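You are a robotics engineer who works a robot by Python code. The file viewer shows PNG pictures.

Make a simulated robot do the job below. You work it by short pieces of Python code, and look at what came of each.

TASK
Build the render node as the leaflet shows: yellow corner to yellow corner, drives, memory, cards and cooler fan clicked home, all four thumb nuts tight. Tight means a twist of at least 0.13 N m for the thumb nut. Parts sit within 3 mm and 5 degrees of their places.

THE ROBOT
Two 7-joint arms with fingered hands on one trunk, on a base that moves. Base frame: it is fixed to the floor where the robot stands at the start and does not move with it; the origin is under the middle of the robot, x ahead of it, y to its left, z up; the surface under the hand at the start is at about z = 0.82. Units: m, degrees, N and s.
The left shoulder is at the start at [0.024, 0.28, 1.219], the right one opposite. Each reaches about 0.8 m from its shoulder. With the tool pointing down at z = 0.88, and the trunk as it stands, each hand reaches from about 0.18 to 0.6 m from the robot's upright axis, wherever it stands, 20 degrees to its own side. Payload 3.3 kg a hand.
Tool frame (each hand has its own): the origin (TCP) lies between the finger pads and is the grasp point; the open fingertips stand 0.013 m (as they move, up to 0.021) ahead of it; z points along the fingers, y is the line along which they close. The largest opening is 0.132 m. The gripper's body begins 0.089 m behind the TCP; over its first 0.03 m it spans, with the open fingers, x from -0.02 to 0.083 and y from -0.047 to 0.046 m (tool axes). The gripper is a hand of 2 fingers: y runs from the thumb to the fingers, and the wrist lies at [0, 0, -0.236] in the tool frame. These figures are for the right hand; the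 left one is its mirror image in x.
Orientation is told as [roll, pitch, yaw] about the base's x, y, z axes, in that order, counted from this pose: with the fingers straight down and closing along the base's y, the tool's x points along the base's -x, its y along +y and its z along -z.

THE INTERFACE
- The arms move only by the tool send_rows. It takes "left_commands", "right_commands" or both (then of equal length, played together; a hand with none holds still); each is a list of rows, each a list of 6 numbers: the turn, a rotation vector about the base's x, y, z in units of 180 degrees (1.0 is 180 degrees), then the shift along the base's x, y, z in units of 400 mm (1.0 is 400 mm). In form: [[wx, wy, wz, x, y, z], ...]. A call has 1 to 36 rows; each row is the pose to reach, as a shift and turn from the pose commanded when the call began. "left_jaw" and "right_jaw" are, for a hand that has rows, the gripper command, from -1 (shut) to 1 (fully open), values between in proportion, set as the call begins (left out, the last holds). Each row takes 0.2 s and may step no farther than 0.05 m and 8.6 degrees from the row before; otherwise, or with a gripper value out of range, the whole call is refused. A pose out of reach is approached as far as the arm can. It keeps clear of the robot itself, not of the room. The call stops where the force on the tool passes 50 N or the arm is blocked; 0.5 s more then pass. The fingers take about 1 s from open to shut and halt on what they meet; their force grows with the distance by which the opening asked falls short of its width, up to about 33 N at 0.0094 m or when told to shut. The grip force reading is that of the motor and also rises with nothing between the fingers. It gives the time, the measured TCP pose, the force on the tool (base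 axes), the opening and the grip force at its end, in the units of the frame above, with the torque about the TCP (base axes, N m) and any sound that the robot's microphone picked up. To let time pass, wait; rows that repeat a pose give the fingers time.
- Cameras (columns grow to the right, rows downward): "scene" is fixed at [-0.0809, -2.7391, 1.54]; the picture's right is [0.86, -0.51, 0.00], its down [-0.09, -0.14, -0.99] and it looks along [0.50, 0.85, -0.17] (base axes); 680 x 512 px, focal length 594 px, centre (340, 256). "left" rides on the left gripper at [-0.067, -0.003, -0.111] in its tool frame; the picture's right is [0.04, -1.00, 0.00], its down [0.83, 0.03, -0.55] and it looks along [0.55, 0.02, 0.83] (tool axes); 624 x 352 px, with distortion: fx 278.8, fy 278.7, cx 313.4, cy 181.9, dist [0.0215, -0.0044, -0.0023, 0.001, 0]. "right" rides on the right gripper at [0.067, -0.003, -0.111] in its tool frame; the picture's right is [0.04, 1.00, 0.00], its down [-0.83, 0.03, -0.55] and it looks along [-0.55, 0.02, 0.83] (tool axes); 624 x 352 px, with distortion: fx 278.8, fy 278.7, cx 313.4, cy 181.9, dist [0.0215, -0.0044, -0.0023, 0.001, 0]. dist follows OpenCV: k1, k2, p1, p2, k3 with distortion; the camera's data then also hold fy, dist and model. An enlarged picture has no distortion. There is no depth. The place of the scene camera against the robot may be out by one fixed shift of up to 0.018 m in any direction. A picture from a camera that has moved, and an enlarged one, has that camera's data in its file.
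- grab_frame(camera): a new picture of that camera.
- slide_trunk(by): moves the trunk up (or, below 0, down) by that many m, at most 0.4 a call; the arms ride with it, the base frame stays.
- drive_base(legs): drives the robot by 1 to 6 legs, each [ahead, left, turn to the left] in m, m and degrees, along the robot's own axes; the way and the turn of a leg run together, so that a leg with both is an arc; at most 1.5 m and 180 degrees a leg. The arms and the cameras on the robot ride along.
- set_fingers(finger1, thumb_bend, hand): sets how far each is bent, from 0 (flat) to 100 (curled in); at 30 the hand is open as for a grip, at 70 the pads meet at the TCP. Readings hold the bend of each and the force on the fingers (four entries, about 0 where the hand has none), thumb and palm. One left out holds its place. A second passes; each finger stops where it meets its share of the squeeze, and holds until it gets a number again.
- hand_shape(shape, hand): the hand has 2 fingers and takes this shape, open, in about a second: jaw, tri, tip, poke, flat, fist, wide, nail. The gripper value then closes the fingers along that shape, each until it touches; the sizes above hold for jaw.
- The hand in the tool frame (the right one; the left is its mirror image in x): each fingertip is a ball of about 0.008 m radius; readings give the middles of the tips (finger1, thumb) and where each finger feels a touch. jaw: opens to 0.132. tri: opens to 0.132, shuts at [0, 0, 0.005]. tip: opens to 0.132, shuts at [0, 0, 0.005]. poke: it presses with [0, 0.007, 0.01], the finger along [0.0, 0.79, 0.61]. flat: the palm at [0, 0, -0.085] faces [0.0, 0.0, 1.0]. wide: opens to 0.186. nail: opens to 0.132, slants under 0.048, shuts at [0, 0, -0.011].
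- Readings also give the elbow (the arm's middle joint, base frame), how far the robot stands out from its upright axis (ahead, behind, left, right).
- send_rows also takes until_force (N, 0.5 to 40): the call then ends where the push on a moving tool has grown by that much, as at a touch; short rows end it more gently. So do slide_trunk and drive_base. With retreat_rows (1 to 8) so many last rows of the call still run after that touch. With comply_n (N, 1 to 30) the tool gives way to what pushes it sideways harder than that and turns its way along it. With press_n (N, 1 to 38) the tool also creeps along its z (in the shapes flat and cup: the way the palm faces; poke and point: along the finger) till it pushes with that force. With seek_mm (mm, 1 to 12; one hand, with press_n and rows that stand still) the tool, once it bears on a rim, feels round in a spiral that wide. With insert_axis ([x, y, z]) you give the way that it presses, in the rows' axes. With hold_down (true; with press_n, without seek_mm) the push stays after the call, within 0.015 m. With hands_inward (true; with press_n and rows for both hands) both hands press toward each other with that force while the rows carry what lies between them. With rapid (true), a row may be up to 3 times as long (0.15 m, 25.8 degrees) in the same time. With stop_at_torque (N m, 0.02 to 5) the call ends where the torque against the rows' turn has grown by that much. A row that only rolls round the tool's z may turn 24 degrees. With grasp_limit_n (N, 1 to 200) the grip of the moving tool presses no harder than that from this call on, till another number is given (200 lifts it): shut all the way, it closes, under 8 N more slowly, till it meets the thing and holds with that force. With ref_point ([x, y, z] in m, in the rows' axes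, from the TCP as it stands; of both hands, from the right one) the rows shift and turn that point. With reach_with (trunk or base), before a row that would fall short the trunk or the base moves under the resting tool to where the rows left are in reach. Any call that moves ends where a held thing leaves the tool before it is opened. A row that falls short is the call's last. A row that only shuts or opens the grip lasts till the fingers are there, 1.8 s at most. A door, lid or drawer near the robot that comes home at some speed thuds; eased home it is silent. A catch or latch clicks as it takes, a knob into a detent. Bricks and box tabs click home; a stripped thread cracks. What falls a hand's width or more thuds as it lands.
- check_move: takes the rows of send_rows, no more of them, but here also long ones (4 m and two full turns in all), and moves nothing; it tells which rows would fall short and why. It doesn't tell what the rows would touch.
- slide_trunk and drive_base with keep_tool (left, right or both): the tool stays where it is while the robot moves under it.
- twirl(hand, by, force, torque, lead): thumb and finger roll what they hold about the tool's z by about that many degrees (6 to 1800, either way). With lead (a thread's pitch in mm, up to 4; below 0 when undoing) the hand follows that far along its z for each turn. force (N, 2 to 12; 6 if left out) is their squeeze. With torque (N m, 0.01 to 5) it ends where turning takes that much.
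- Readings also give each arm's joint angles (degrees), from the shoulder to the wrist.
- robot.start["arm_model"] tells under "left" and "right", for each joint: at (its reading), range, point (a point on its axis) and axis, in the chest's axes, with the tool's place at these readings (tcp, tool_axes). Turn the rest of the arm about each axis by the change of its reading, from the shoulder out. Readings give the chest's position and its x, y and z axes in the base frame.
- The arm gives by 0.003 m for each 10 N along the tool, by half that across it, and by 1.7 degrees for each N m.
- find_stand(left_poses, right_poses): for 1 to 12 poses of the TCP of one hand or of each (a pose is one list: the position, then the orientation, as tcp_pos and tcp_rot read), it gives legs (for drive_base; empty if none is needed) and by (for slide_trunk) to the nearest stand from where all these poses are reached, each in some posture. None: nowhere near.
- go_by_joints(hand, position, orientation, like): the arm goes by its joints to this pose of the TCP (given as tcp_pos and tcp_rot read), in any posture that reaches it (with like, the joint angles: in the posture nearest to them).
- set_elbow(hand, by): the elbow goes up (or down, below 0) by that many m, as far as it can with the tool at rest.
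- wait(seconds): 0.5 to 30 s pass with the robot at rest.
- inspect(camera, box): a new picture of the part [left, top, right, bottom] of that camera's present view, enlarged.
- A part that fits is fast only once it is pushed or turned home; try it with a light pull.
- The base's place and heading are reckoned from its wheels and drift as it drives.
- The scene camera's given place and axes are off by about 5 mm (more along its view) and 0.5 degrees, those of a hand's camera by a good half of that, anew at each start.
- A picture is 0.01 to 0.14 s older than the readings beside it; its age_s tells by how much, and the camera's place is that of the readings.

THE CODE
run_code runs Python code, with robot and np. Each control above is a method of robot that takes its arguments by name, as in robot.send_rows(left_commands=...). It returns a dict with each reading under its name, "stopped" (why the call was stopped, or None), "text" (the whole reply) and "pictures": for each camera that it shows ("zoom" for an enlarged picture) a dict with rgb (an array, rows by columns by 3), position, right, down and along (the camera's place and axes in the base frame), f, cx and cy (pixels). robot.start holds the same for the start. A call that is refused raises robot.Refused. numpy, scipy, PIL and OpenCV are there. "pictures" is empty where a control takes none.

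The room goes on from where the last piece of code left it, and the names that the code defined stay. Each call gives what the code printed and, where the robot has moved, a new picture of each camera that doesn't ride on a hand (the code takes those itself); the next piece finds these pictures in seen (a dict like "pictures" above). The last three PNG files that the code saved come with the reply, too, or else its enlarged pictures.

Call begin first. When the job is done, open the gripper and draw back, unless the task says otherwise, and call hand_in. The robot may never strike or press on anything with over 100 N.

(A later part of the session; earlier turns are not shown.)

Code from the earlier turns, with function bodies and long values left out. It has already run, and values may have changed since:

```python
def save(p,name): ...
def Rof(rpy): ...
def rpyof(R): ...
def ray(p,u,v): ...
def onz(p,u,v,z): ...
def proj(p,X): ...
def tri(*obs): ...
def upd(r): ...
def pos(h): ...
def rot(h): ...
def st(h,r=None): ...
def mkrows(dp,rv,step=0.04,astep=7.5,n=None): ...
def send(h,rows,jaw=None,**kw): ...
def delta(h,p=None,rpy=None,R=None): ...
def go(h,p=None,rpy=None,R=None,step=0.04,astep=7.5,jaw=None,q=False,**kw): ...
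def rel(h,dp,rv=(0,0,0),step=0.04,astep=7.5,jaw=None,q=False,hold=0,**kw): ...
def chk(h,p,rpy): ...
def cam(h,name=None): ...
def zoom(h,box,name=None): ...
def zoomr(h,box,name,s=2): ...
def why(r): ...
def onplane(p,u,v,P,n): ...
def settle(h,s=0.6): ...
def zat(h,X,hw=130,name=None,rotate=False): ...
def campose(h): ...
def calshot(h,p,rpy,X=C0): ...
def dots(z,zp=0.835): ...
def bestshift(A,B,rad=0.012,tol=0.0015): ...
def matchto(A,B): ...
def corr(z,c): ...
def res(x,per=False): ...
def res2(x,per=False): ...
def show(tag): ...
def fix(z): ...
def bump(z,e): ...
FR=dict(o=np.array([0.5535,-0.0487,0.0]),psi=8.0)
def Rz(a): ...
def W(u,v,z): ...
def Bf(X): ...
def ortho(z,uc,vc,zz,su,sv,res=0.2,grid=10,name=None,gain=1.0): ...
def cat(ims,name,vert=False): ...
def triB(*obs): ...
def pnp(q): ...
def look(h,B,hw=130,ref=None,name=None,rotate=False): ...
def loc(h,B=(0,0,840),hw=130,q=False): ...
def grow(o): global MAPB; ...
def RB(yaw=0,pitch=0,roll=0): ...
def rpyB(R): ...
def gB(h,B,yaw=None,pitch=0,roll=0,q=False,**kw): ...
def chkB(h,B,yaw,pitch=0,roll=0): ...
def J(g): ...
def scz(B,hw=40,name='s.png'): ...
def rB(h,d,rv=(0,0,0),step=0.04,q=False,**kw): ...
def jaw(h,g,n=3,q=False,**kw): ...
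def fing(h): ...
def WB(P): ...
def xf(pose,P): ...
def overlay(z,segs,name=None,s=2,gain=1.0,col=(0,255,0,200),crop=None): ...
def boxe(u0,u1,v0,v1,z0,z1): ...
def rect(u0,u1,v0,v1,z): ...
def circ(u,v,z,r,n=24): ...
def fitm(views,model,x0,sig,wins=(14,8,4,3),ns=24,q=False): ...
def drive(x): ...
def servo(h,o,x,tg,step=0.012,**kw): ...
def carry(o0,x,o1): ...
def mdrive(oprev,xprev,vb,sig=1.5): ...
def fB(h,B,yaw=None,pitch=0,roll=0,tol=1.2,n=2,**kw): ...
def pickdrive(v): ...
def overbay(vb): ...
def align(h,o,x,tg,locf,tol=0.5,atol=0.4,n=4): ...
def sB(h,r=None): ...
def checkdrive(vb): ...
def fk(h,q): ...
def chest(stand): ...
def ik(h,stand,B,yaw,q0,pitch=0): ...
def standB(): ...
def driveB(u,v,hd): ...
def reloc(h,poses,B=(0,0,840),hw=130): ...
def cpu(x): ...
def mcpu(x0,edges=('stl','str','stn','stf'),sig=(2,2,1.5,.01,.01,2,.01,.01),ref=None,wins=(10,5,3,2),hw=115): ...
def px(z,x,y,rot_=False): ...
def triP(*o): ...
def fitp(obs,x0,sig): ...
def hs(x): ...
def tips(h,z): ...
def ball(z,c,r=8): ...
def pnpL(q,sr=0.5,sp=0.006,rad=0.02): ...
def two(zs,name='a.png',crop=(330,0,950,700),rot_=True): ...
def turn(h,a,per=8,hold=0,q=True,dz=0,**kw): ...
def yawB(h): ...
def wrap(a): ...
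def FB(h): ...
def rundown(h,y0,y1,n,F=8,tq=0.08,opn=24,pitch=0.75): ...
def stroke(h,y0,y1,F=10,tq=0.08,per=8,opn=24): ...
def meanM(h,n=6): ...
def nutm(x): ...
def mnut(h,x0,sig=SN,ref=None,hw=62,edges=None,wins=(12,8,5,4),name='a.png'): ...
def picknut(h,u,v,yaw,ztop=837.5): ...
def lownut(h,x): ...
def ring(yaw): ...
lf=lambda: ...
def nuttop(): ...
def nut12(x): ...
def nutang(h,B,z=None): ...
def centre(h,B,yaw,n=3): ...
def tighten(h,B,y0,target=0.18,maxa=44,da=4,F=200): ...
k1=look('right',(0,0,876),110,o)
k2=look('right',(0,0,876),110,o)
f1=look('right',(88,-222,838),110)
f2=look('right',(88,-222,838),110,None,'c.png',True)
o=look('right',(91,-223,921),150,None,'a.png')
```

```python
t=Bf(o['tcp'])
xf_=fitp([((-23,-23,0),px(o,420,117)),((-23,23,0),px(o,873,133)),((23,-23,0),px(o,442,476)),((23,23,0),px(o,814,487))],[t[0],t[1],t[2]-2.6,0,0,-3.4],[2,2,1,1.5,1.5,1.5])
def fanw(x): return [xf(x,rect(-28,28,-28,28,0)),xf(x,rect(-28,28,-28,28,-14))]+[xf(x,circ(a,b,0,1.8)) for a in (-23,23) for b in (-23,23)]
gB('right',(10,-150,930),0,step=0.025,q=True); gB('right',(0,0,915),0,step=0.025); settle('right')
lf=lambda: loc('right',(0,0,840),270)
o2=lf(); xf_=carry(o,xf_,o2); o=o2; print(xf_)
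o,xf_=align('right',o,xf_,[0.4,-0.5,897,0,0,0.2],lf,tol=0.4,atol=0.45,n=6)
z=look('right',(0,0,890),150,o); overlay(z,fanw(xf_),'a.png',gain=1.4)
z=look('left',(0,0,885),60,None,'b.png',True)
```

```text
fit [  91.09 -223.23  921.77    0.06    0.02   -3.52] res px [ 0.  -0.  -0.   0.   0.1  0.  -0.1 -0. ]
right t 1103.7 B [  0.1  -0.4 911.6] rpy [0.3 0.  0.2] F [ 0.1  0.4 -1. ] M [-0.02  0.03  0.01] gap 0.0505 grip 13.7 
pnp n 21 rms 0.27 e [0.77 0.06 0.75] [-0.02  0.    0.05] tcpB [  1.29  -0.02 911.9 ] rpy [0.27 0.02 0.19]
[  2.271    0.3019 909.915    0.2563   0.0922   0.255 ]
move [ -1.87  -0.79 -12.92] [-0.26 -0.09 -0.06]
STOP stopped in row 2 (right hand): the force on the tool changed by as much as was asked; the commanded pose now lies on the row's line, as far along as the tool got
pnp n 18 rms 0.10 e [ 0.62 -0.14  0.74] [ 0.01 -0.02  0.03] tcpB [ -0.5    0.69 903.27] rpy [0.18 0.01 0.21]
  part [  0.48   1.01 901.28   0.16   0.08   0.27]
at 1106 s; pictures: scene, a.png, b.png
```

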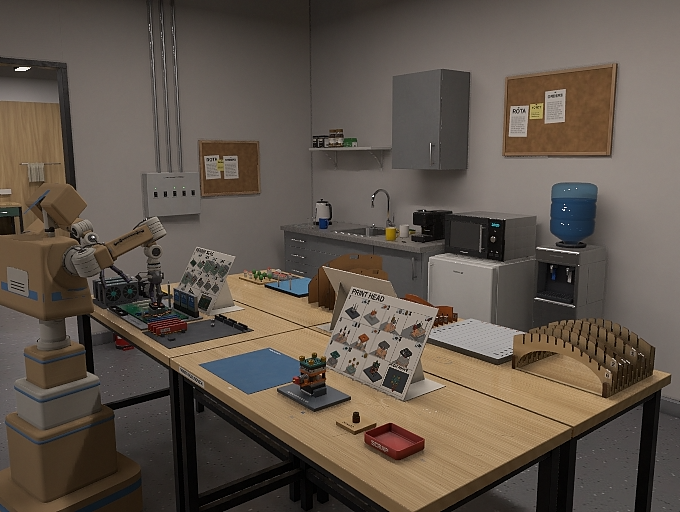

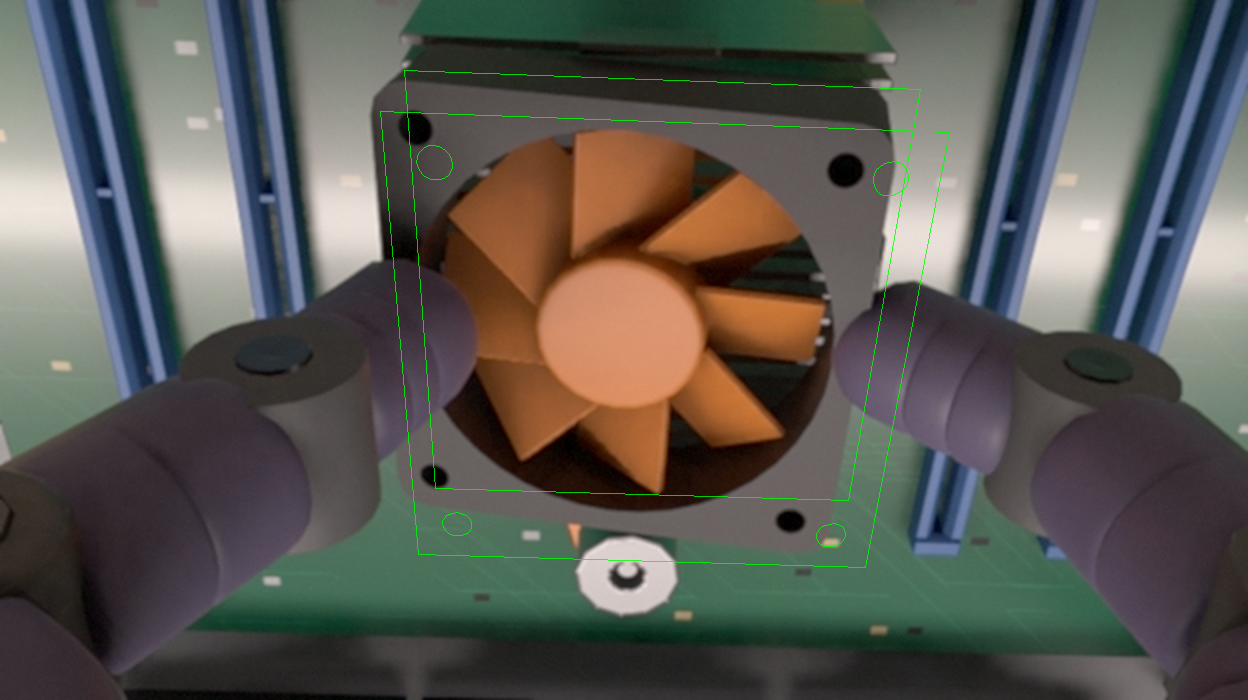

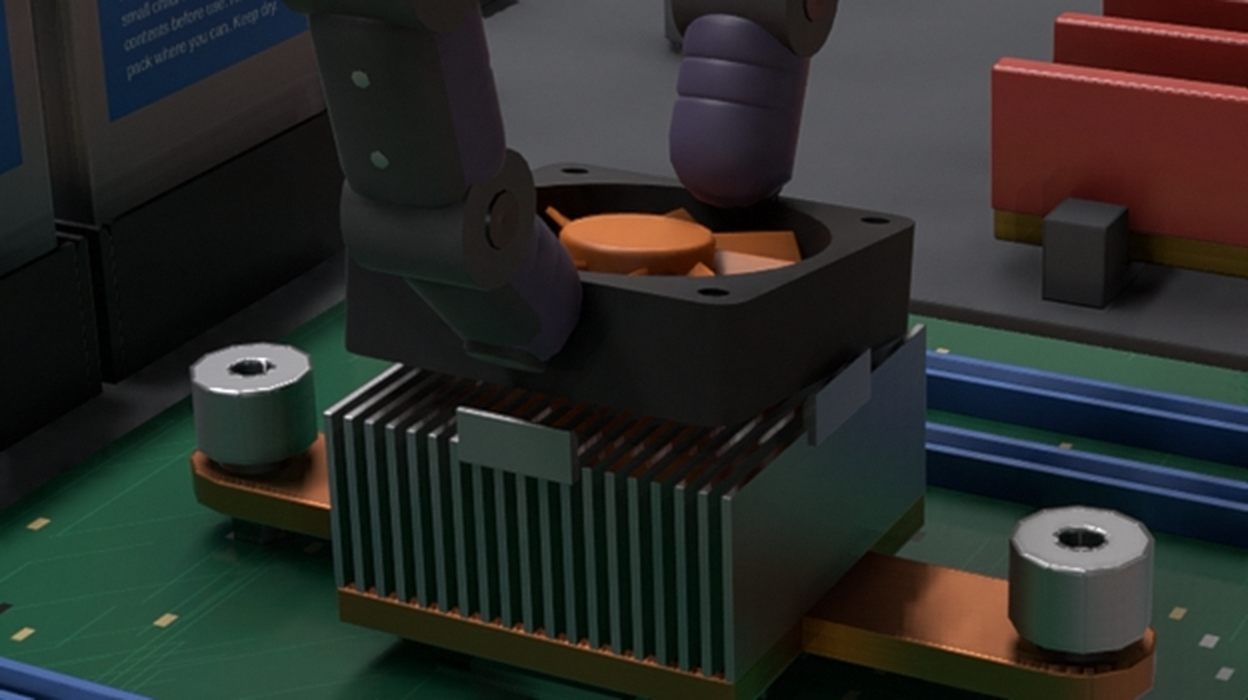

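```python
sB('right'); fing('right')
z=look('right',(0,0,890),150,o)
ol=pnpL(look('left',(-20,70,840),130)); zl=look('left',(0,0,885),60,ol)
xq=fitp([((-23,-23,0),px(z,415,128)),((-23,23,0),px(z,846,170)),((23,-23,0),px(z,434,476)),((23,23,0),px(z,790,521)),((23,-23,0),px(zl,574,171,1)),((-23,-23,0),px(zl,875,220,1)),((-23,23,0),px(zl,713,293,1))],[0,-2,894,8,0,0],[5,5,5,10,10,10])
print(xf(xq,rect(-28,28,-28,28,-14)).round(1))
overlay(z,fanw(xq),'a.png',gain=1.4); scz((0,0,885),16,'b.png')
```

```text
right t 1106.3 B [ -1.5   1.2 902.5] rpy [0.2 0.  0.2] F [0.2 2.5 4.4] M [-0.06  0.02  0.01] gap 0.0438 grip 13.6 
{'right_finger_gap': 0.0438, 'right_bend': [58.0, 57.0], 'right_finger forces': [12.6, 0.0, 0.0, 0.0, 12.8, 0.0], 'right_fingertips': [[0.0002, 0.028, 0.0039], [-0.0003, -0.0279, 0.0035]], 'right_touch': [[-0.0003, 0.0239, 0.0051], [-0.0006, -0.0294, 0.0119]]}
L pnp 20 41 rms 0.08 [-3.2  3.7 -1.7] [0.33 0.02 0.08]
fit [  0.59  -3.07 894.87   8.06  -0.07  -0.55] res px [-0.3 -0.3  0.  -0.1 -0.1  0.2  0.2  0.   0.  -0.2 -0.1 -0.   0.3  0. ]
[[-27.6 -28.6 877.1]
 [ 28.3 -29.1 877.1]
 [ 28.9  26.3 884.9]
 [-27.1  26.9 884.9]
 [-27.6 -28.6 877.1]]
at 1106 s; pictures: a.png, b.png
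```

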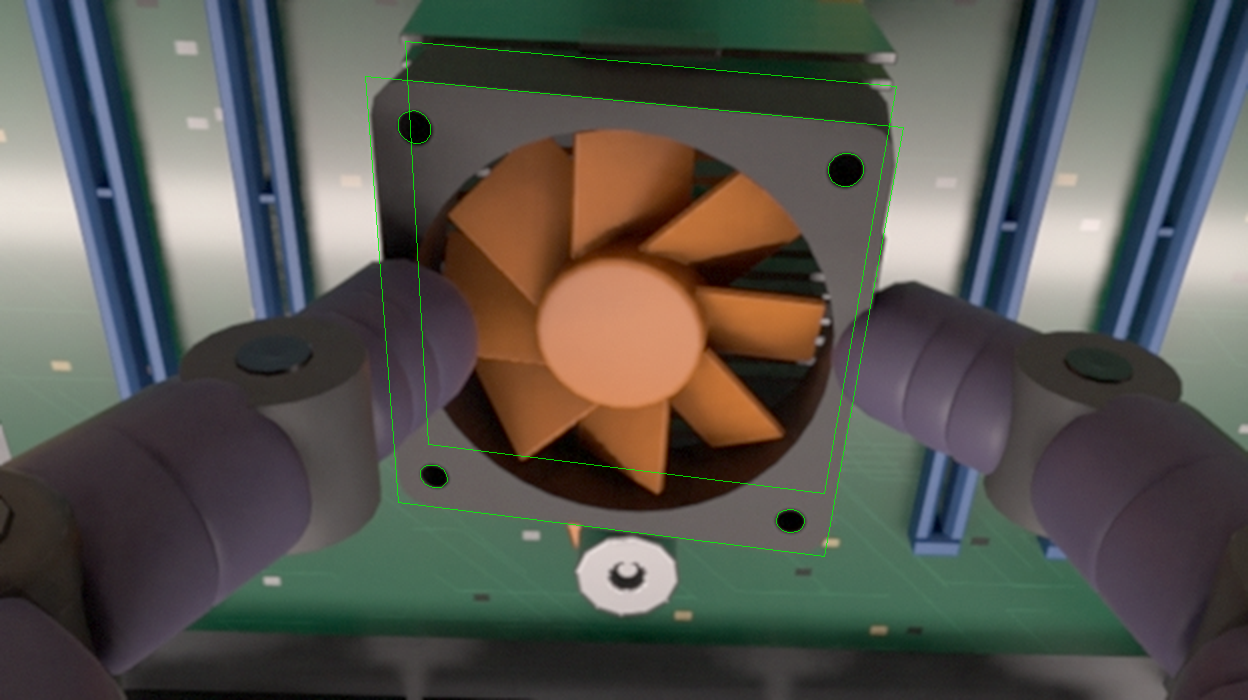

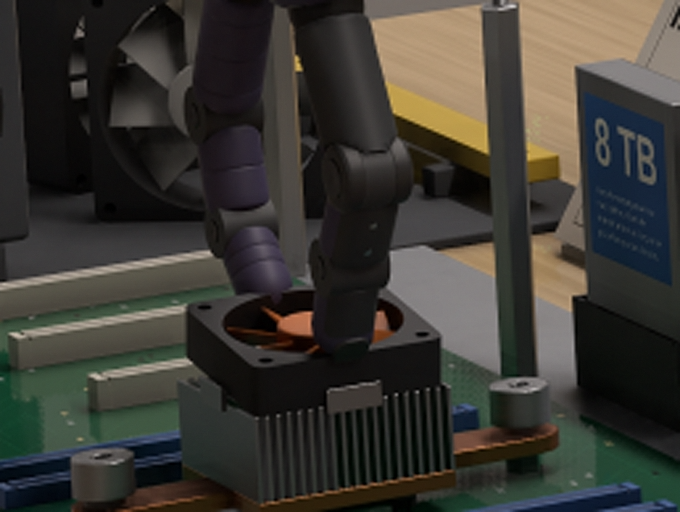

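```python
piv=W(0.4,-28.8,876.8)-o['tcp']
rv=Rz(FR['psi'])@np.radians([-7.5,0,0])
rows=mkrows([0,0,0],rv,n=12)
r=send('right',rows,ref_point=[float(x) for x in piv]); sB('right',r); fing('right'); settle('right')
o=lf(); z=look('right',(0,0,890),150,o); overlay(z,fanw([0.4,-0.5,890.5,0,0,0.2]),'a.png',gain=1.4)
zl=look('left',(0,0,885),60,ol,'b.png',True)
```

```text
right t 1108.9 B [ -0.9   4.2 899.2] rpy [-7.3 -0.2  0.2] F [4.8 4.7 5.8] M [-0.08 -0.03  0.08] gap 0.043 grip 14.3 ['heard: snap']
{'right_finger_gap': 0.043, 'right_bend': [58.0, 57.0], 'right_finger forces': [13.8, 0.0, 0.0, 0.0, 12.2, 0.1], 'right_fingertips': [[0.0005, 0.0295, 0.0049], [-0.0003, -0.0279, 0.0035]], 'right_touch': [[-0.0004, 0.0243, 0.0051], [-0.0002, -0.0302, 0.0119]]}
pnp n 18 rms 0.14 e [-0.34  0.07  0.14] [-0.03 -0.01  0.06] tcpB [ -0.87   3.68 899.45] rpy [-7.35 -0.26  0.34]
at 1110 s; pictures: scene, a.png, b.png
```

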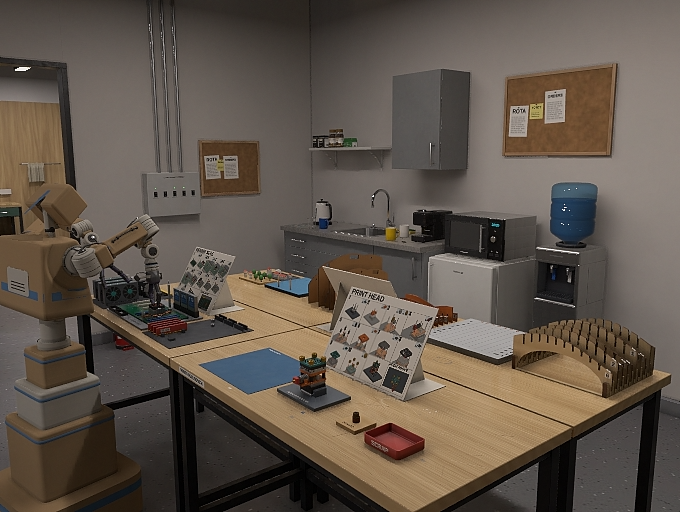

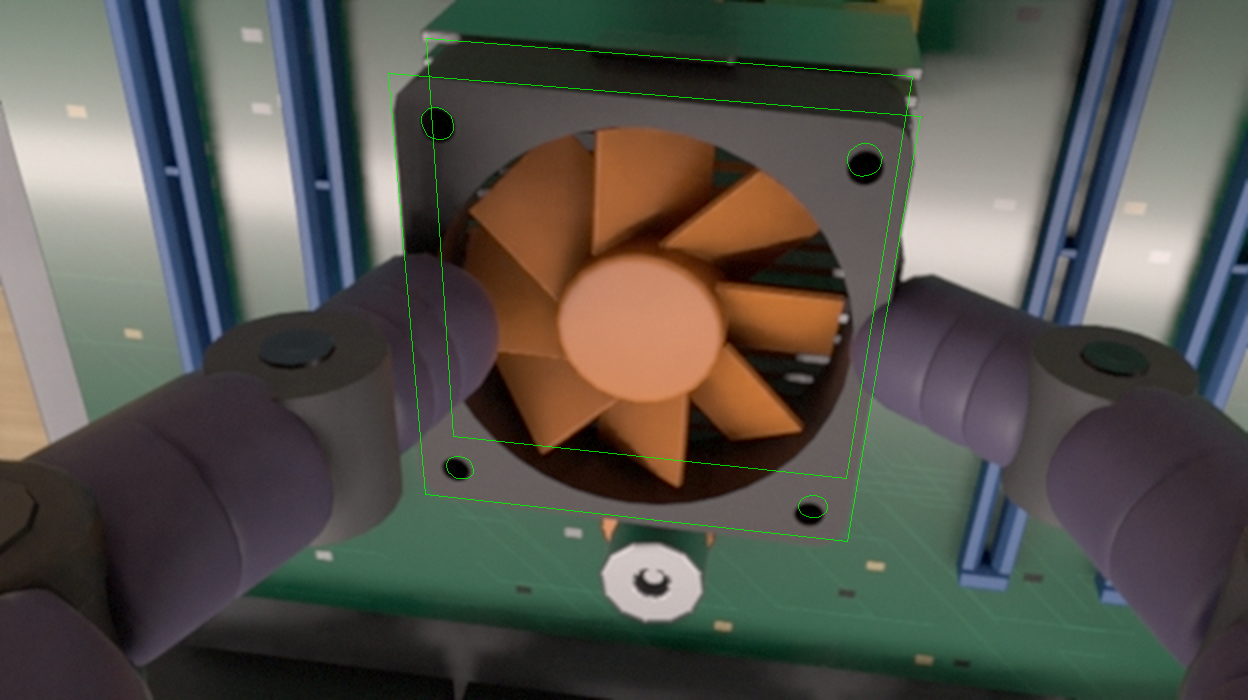

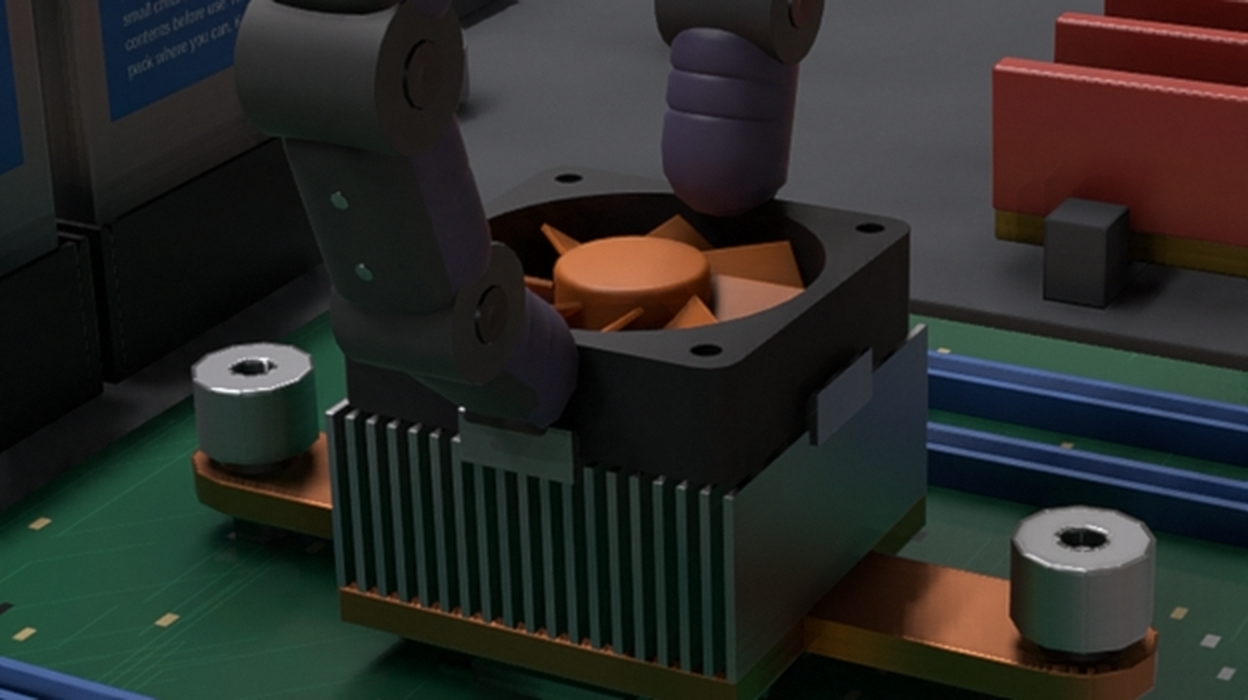

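```python
jaw('right',70,3); rB('right',(0,0,22),step=0.006,q=True)
fB('right',(0.4,-0.5,915),45,jaw=J(48))
r=rB('right',(0,0,-16),step=0.001,until_force=12); fing('right')
rB('right',(0,0,30),step=0.008,q=True); gB('right',(0,0,935),0,jaw=1,q=True); settle('right')
o=lf(); z=look('right',(0,0,890),130,o); overlay(z,fanw([0.4,-0.5,890.2,0,0,0]),'a.png',gain=1.4)
ol=pnpL(look('left',(-20,70,840),130)); zl=look('left',(0,0,885),60,ol); overlay(zl,fanw([0.4,-0.5,890.2,0,0,0]),None,gain=1.4).rotate(180).save('b.png')
```

```text
right t 1112.0 B [ -1.    4.1 899.2] rpy [-7.4 -0.2  0.3] F [0.7 0.5 0.7] M [ 0.02 -0.   -0.04] gap 0.0696 grip 0.1 
right t 1115.6 B [  0.4  -0.9 914.3] rpy [ 0.   0.  44.8] F [0.2 0.3 0.3] M [-0.02  0.    0.01] gap 0.0482 grip 0.0 
right t 1119.3 B [  0.6   0.2 906.5] rpy [ 0.2  0.  44.6] F [0.6 0.2 4. ] M [ 0.14  0.06 -0.03] gap 0.0465 grip 0.1 ['stopped in row 16  (touch)']
{'right_finger_gap': 0.0465, 'right_bend': [56.0, 55.0], 'right_finger forces': [3.9, 0.0, 0.1, 0.0, 0.0, 0.1], 'right_fingertips': [[-0.0001, 0.0308, 0.0061], [-0.0005, -0.0334, 0.0052]], 'right_touch': [[0.0002, 0.0321, 0.0147], None]}
pnp n 30 rms 0.19 e [-0.31  0.86  1.28] [-0.01 -0.03  0.05] tcpB [ -0.2   -0.95 934.88] rpy [-0.21  0.3   0.15]
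L pnp 21 37 rms 0.06 [-3.2  3.8 -1.5] [0.31 0.1  0.  ]
at 1123 s; pictures: scene, a.png, b.png
```

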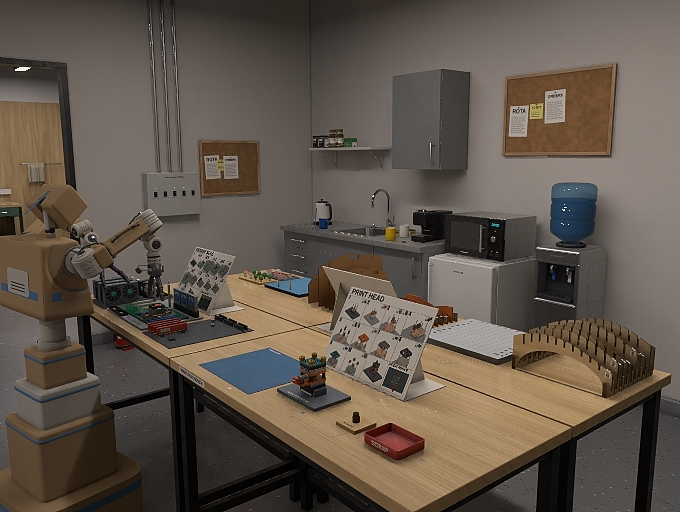

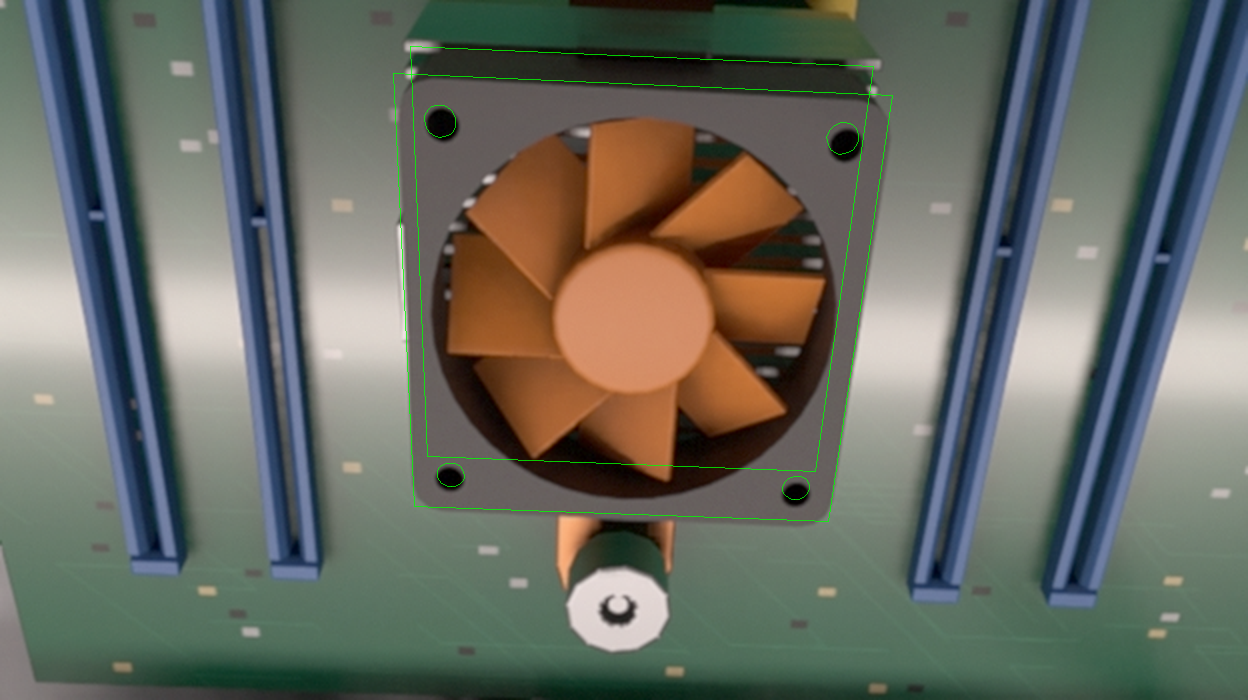

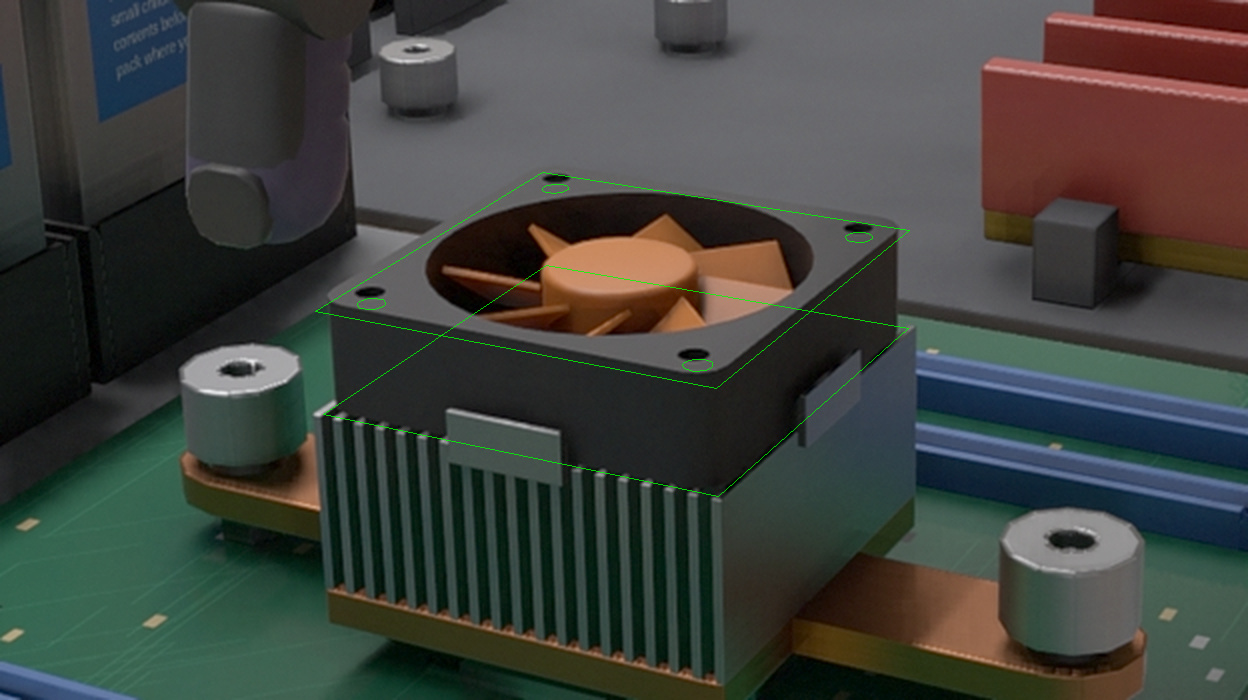

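```python
gB('right',(-40,-215,945),0,q=True); gB('right',(-50,-228,935),0); settle('right'); m1=look('right',(-50,-228,850),190,None,'b.png',True)
gB('right',(-52,-260,935),90); settle('right'); m2=look('right',(-52,-228,850),190,None,'c.png')
cat([ortho(c,-52,-228,858,160,120,res=0.2,grid=10,gain=1.2) for c in (m1,m2)],'a.png')
```

```text
right t 1125.8 B [ -50.5 -226.1  935.2] rpy [-0.  -0.4  0.1] F [ 0.4  0.6 -0.3] M [-0.02 -0.04  0.  ] gap 0.131 grip 0.0 
right t 1129.2 B [ -55.1 -261.1  936.2] rpy [-0.3 -0.1 90. ] F [-0.7 -0.5 -0.1] M [-0.   -0.03 -0.01] gap 0.131 grip 0.0
at 1130 s; pictures: scene, b.png, c.png, a.png
```

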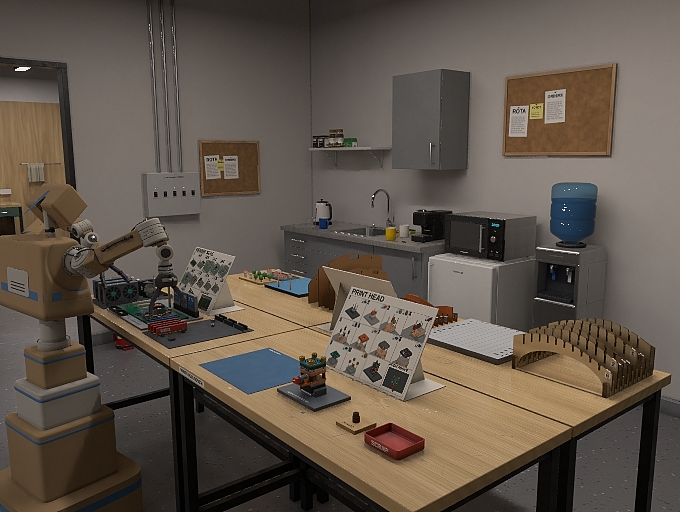

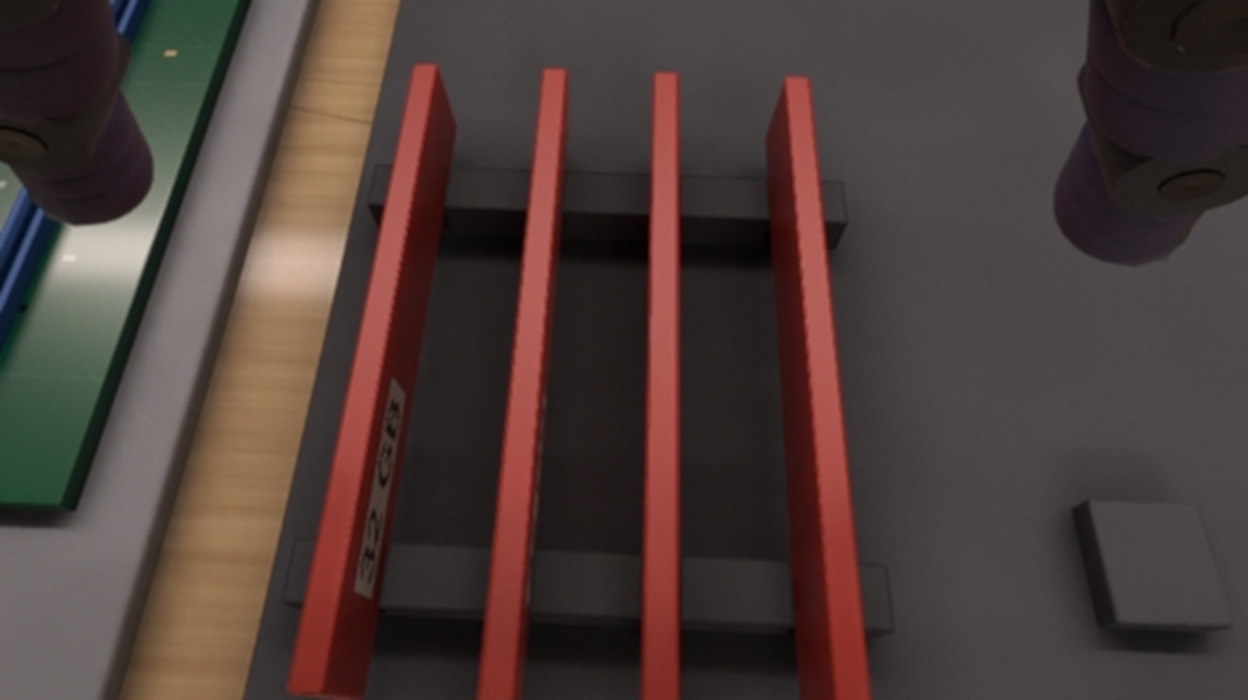

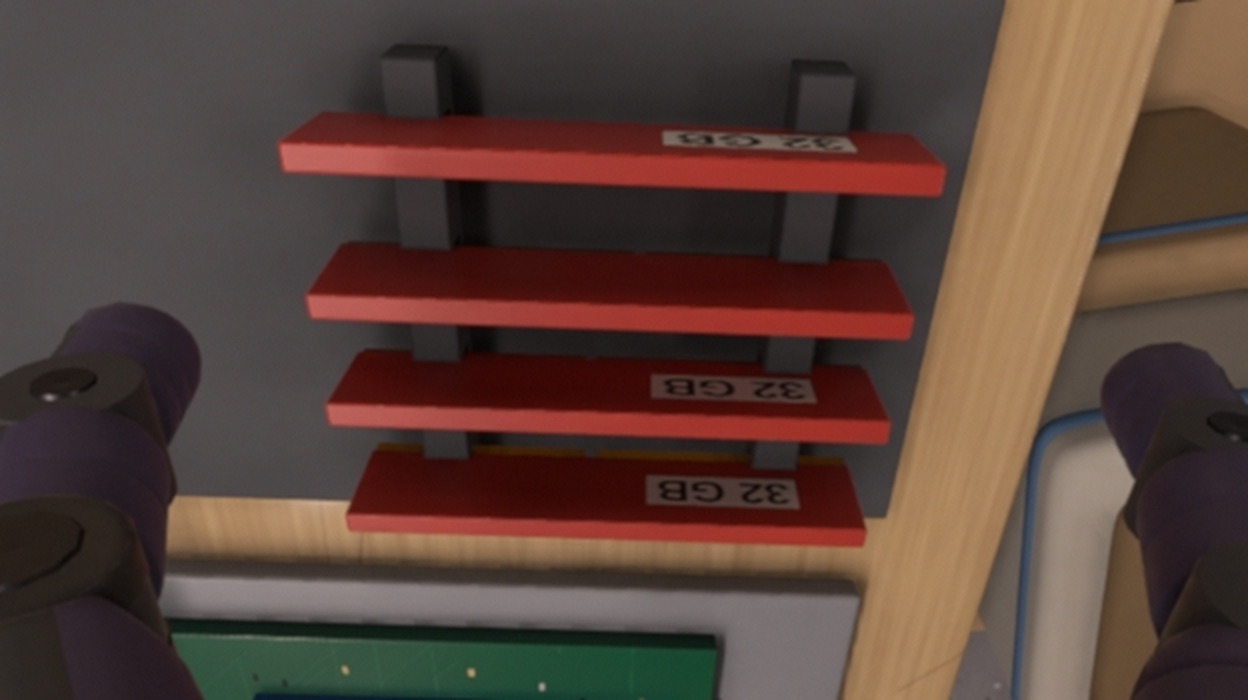

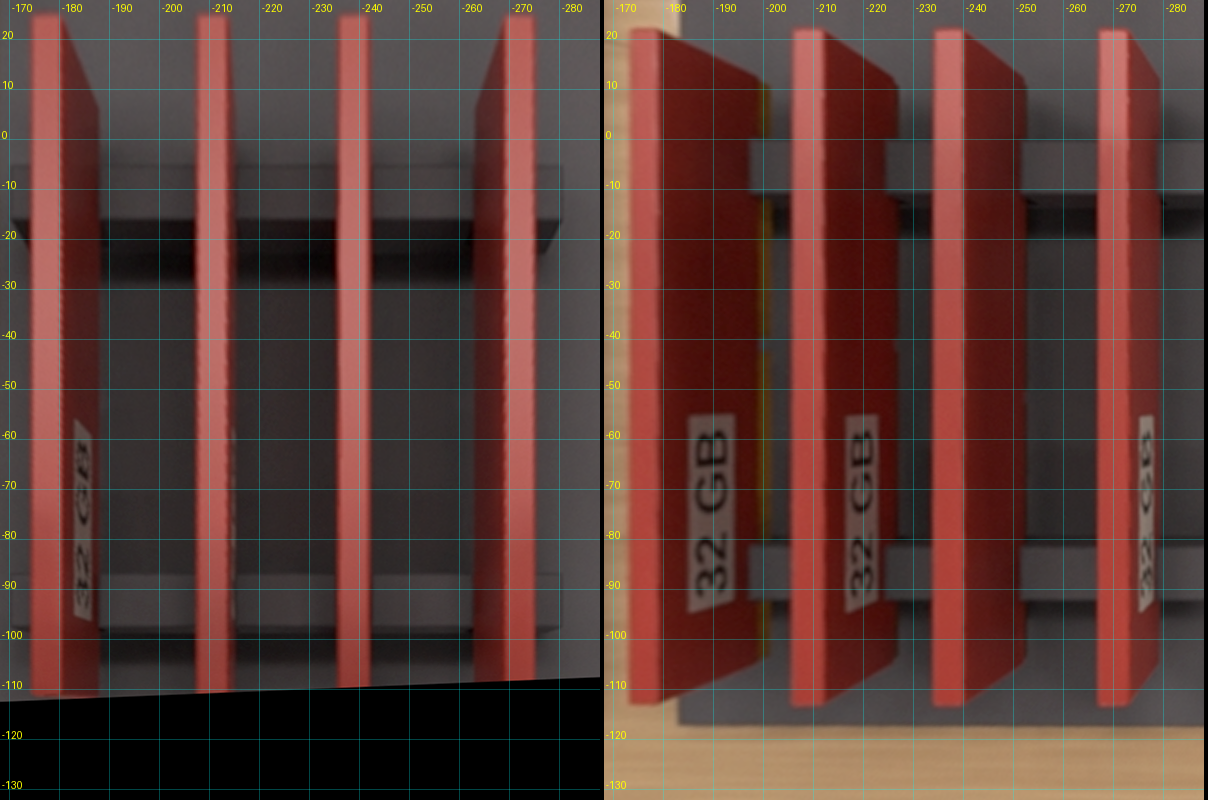

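```python
def mem(x):
    e={k:xf(x,v) for k,v in boxe(-x[6]/2,x[6]/2,-x[7]/2,x[7]/2,-x[8],0).items()}; return e
XM=[]
for v,ed1 in ((-177.6,['tl','tr','tf']),(-210.4,['tl','tr','tf']),(-238.7,['tl','tr','tf']),(-271.3,['tl','tr','tf'])):
    x=fitm([(m1,ed1),(m2,['tl','tr','tn','tf','vnr','vfr'])],mem,[-45.8,v,861,0,0,0,133.3,6.4,27],[2,2,2,4,.3,1,1,1,.1],wins=(5,3,2)); XM.append(x)
overlay(m2,[s for x in XM for s in mem(x).values()],'a.png')
upd(robot.hand_shape(shape='wide',hand='right')); fing('right')
jw=lambda g: float(2*g/186-1)
send('right',[[0]*6]*3,jw(150)); fing('right'); sB('right'); scz((-55,-260,960),32,'b.png')
```

```text
fit [ -45.8  -178.4   861.29    1.12   -1.25   -0.49  133.1     5.85   27.  ] tl:24/0.1 tr:24/0.0 tf:24/-0.8 tl:24/-0.4 tr:24/-0.3 tn:24/0.0 tf:24/0.3 vnr:24/0.0 vfr:24/0.3
fit [ -45.97 -210.92  861.67    4.41   -1.18   -0.41  132.97    5.96   27.  ] tl:24/0.1 tr:24/0.3 tf:24/-0.7 tl:24/-0.0 tr:24/-0.3 tn:24/0.0 tf:24/0.3 vnr:24/-0.1 vfr:24/0.0
fit [ -45.95 -238.69  862.08    0.18   -0.94   -0.24  132.58    6.08   27.  ] tl:24/0.0 tr:24/0.2 tf:24/-0.7 tl:24/-0.1 tr:24/-0.3 tn:24/-0.0 tf:24/0.3 vnr:24/-0.1 vfr:24/0.0
fit [ -45.88 -271.05  862.4     2.47   -0.63   -0.09  132.31    5.91   27.  ] tl:24/0.1 tr:24/0.3 tf:24/-0.8 tl:24/-0.0 tr:24/-0.3 tn:24/-0.0 tf:24/0.5 vnr:24/-0.0 vfr:24/0.0
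{'right_finger_gap': 0.1852, 'right_bend': [3.0, 0.0], 'right_finger forces': [0.1, 0.0, 0.1, 0.1, 0.1, 0.1], 'right_fingertips': [[-0.0002, 0.1012, -0.0118], [0.0, -0.1025, -0.0152]], 'right_touch': [[0.0002, 0.0321, 0.0147], None]}
{'right_finger_gap': 0.1496, 'right_bend': [23.0, 15.0], 'right_finger forces': [0.0, 0.0, 0.2, 0.1, 0.1, 0.1], 'right_fingertips': [[-0.0002, 0.0816, -0.0001], [-0.0007, -0.0816, -0.0014]], 'right_touch': [[0.0002, 0.0321, 0.0147], None]}
right t 1132.2 B [ -55.1 -261.1  936.3] rpy [-0.2 -0.2 89.8] F [-0.5  0.4 -0.3] M [ 0.01 -0.    0.  ] gap 0.1496 grip 0.1
at 1132 s; pictures: scene, a.png, b.png
```

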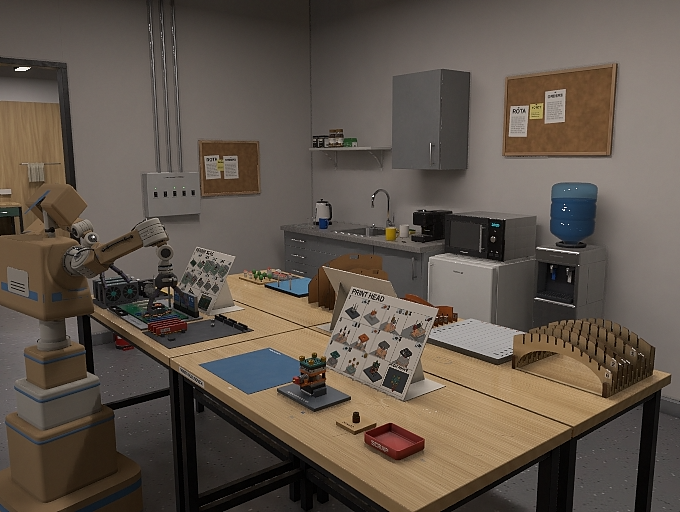

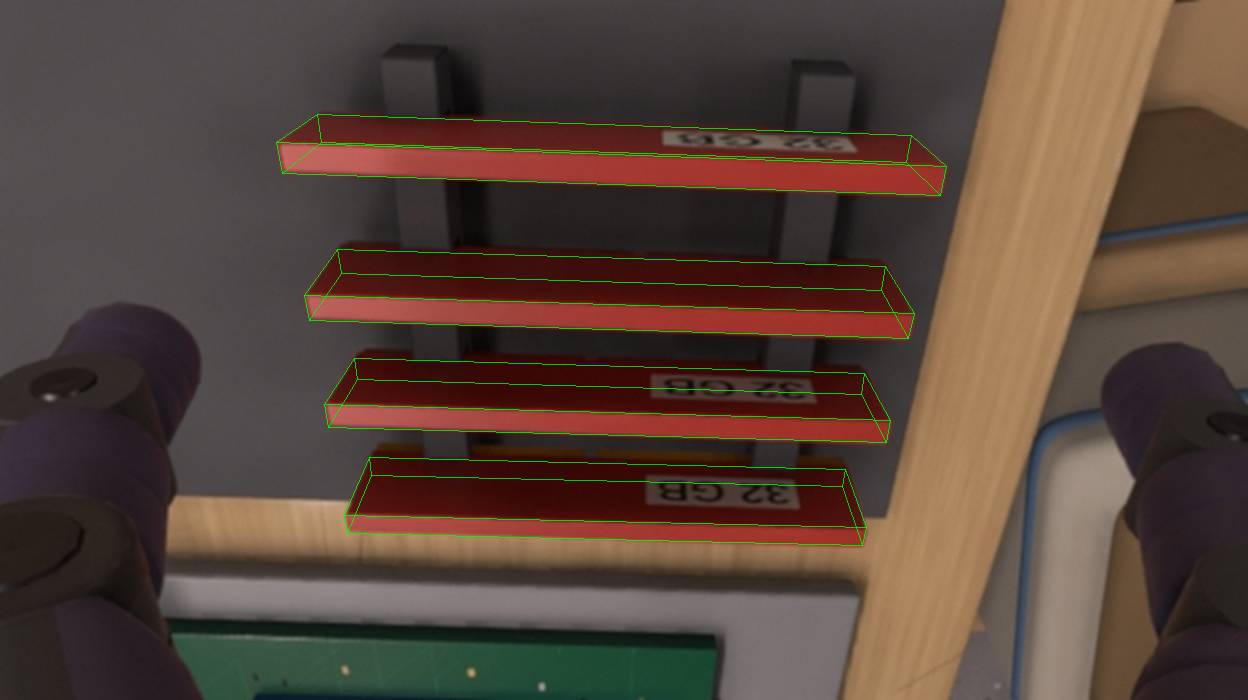

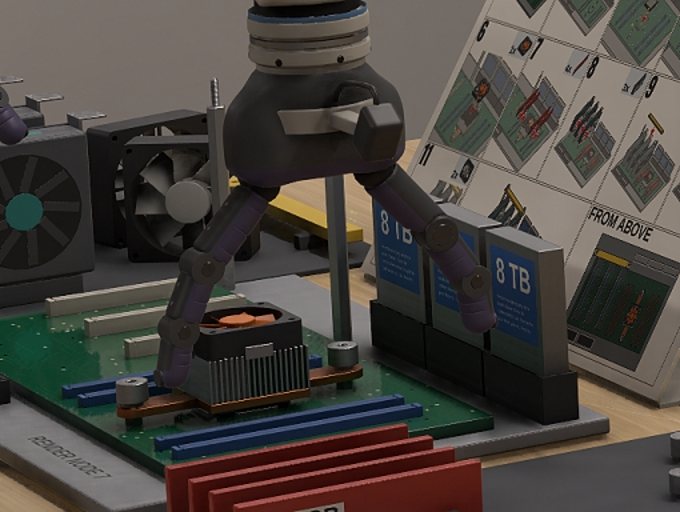

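```python
def mem(x):
    e={k:xf(x,v) for k,v in boxe(-x[6]/2,x[6]/2,-x[7]/2,x[7]/2,-x[8],0).items()}; return e
def pickmem(v,yaw=90):
    fB('right',(-46,v,885),yaw,jaw=jw(148),grasp_limit_n=200); settle('right')
    z=look('right',(-46,v,850),250); s='r' if yaw==90 else 'l'
    x=fitm([(z,['tl','tr','tn','tf'])],mem,[-46,v,861.7,0,0,0,133,6,31],[2,2,.3,.01,.01,1,.5,.3,.01],wins=(6,3,2))
    d=np.r_[x[:2],854]-Bf(z['tcp']); r=rB('right',d,step=0.005,until_force=3); settle('right')
    z=look('right',(-46,v,850),260)
    x=fitm([(z,['tl','tr','tn','tf'])],mem,x,[2,2,.3,.01,.01,1,.5,.3,.01],wins=(6,3,2)); print('off',(x[:3]-Bf(z['tcp'])).round(2))
    overlay(z,mem(x).values(),'a.png'); return z,x
o,xm=pickmem(-178.4)
```

```text
right t 1134.9 B [ -46.2 -177.8  886.1] rpy [-0.1 -0.1 90.3] F [ 0.9 -0.2 -0.3] M [0.03 0.01 0.02] gap 0.1488 grip 0.0 
fit [ -45.86 -177.94  861.86   -0.      0.      0.23  133.54    6.35   31.  ] tl:24/0.0 tr:24/-0.0 tn:24/0.0 tf:24/0.0
right t 1137.3 B [ -45.3 -177.5  851.3] rpy [ 0.   0.  90.3] F [0.3 0.3 0.1] M [ 0.02  0.01 -0.02] gap 0.1488 grip 0.1 
fit [ -45.42 -178.67  861.78   -0.      0.      0.15  133.43    5.96   31.  ] tl:24/0.0 tr:24/0.0 tn:24/0.0 tf:24/-0.0
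off [-0.74 -1.25 10.68]
at 1138 s; pictures: scene, a.png
```

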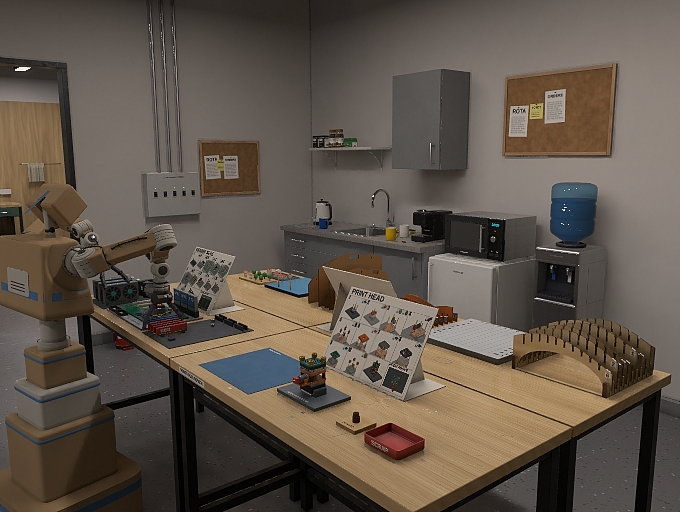

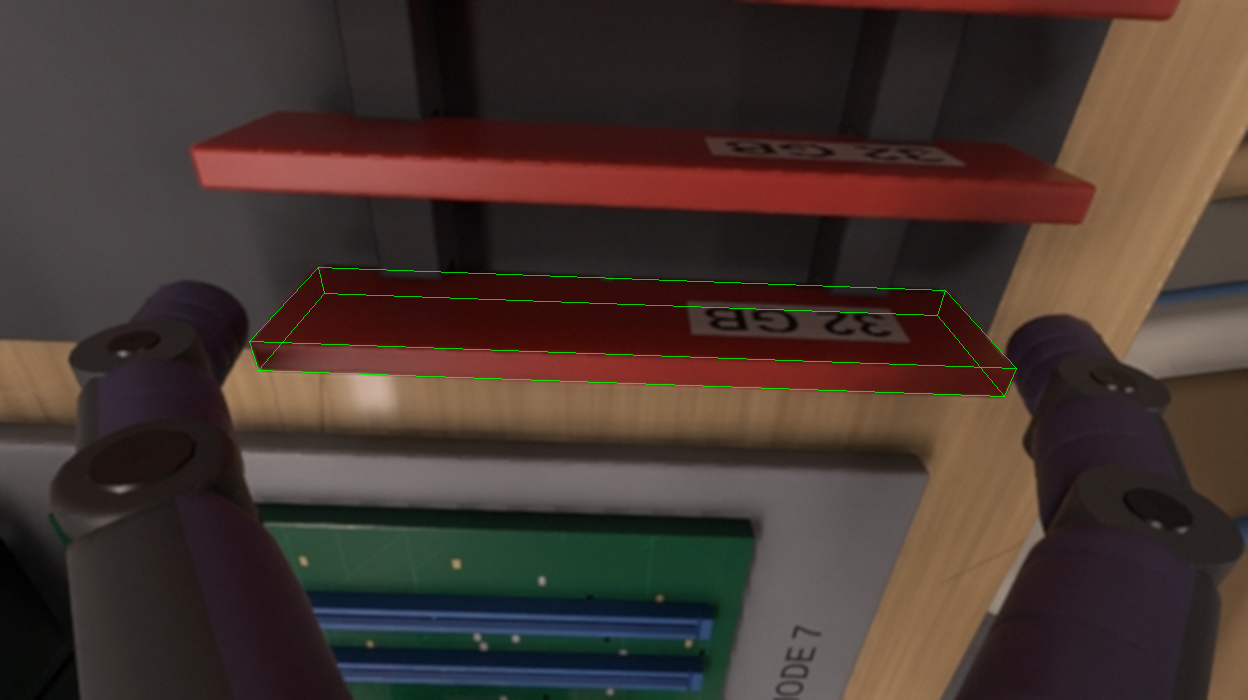

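```python
rB('right',(-0.7,-1.2,2.5))
jaw('right',0,4,grasp_limit_n=25); fing('right')
rB('right',(0,0,18),step=0.004); rB('right',(0,0,70),step=0.015); fing('right')
gB('left',(-135,215,950),115,38,q=True)
gB('right',(0,-100,945),90,step=0.025,q=True); gB('right',(0,83,940),90,step=0.03,q=True); fB('right',(0,83,895),90,step=0.012); settle('right'); fing('right')
lf=lambda v=83: loc('right',(0,v-10,840),280)
o=lf(); t=Bf(o['tcp']); z=look('right',(0,83,t[2]),260,o)
ol=pnpL(look('left',(-20,110,840),150)); zl=look('left',(0,83,t[2]-15),110,ol)
x0=[t[0],t[1],t[2]+8,0,0,0,133.3,6,31]
xm=fitm([(z,['tl','tr','tn','tf','br','vnr','vfr']),(zl,['tl','tr','tn','bl','bn','vnl','vnr'])],mem,x0,[2,2,2,4,2,1,.3,.3,1],wins=(12,6,3,2))
overlay(z,mem(xm).values(),'a.png',gain=1.3); overlay(zl,mem(xm).values(),None,gain=1.3).rotate(180).save('b.png')
```

```text
right t 1138.5 B [ -43.9 -179.3  853.4] rpy [-0.1 -0.1 90.3] F [-0.6 -0.4 -0.2] M [-0.02  0.01  0.03] gap 0.1488 grip 0.0 
right t 1140.3 B [ -44.1 -179.2  853.5] rpy [-0.2 -0.1 90.3] F [-0.3  0.3  1.1] M [ 0.03 -0.02 -0.05] gap 0.1279 grip 24.9 
{'right_finger_gap': 0.1279, 'right_bend': [32.0, 31.0], 'right_finger forces': [27.7, 0.1, 0.0, 0.0, 27.3, 0.0], 'right_fingertips': [[-0.0001, 0.0711, 0.0052], [0.0001, -0.0737, 0.0042]], 'right_touch': [[-0.0002, 0.0658, -0.0091], [0.0005, -0.0672, -0.0092]]}
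right t 1141.7 B [ -46.1 -178.4  873.6] rpy [-0.1 -0.1 90.3] F [ 0.7 -0.6 -0.4] M [ 0.01 -0.02  0.01] gap 0.1279 grip 25.8 
right t 1143.6 B [ -44.3 -181.   942.8] rpy [-0.1 -0.1 90.3] F [ 0.7  0.6 -0.9] M [0. 0. 0.] gap 0.1279 grip 25.3 
{'right_finger_gap': 0.1279, 'right_bend': [32.0, 31.0], 'right_finger forces': [27.3, 0.0, 0.1, 0.0, 27.2, 0.1], 'right_fingertips': [[-0.0001, 0.0711, 0.0052], [0.0001, -0.0737, 0.0042]], 'right_touch': [[0.0, 0.0661, -0.0087], [-0.0003, -0.0674, -0.0094]]}
right t 1150.7 B [ -0.7  82.2 896.9] rpy [ 0.   0.1 90. ] F [ 0.9 -0.1  0.3] M [ 0.03 -0.    0.01] gap 0.1278 grip 25.1 
{'right_finger_gap': 0.1278, 'right_bend': [32.0, 31.0], 'right_finger forces': [23.2, 0.0, 0.1, 0.0, 22.9, 0.0], 'right_fingertips': [[-0.0002, 0.071, 0.0051], [0.0001, -0.0733, 0.005]], 'right_touch': [[0.0003, 0.0657, -0.0051], [0.0002, -0.0681, 0.0002]]}
pnp n 13 rms 0.13 e [ 0.34  0.18 -0.3 ] [-0.02 -0.01  0.03] tcpB [  0.37  82.22 896.64] rpy [-0.01  0.12 90.1 ]
code17:18: RuntimeWarning: Degrees of freedom <= 0 for slice
  pts=np.stack([xx[m]-u,yy[m]-v],1)@J*1e3; ev=np.linalg.eigvalsh(np.cov(pts.T))
numpy/lib/_function_base_impl.py:2914: RuntimeWarning: divide by zero encountered in divide
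  c *= np.true_divide(1, fact)
numpy/lib/_function_base_impl.py:2914: RuntimeWarning: invalid value encountered in multiply
  c *= np.true_divide(1, fact)
L pnp 13 29 rms 0.05 [-2.4  4.  -1.5] [ 0.29 -0.04  0.08]
fit [  2.57  83.98 901.78 -11.28   3.9    0.31 133.34   0.27  33.6 ] tl:24/-0.0 tr:24/0.3 tn:24/-0.0 tf:24/-0.1 br:24/-0.6 vnr:24/0.6 vfr:20/0.3 tl:24/-0.1 tr:24/0.1 bl:24/0.2 bn:24/-0.5 vnl:8/-0.8 vnr:8/-0.5
at 1151 s; pictures: scene, a.png, b.png
```

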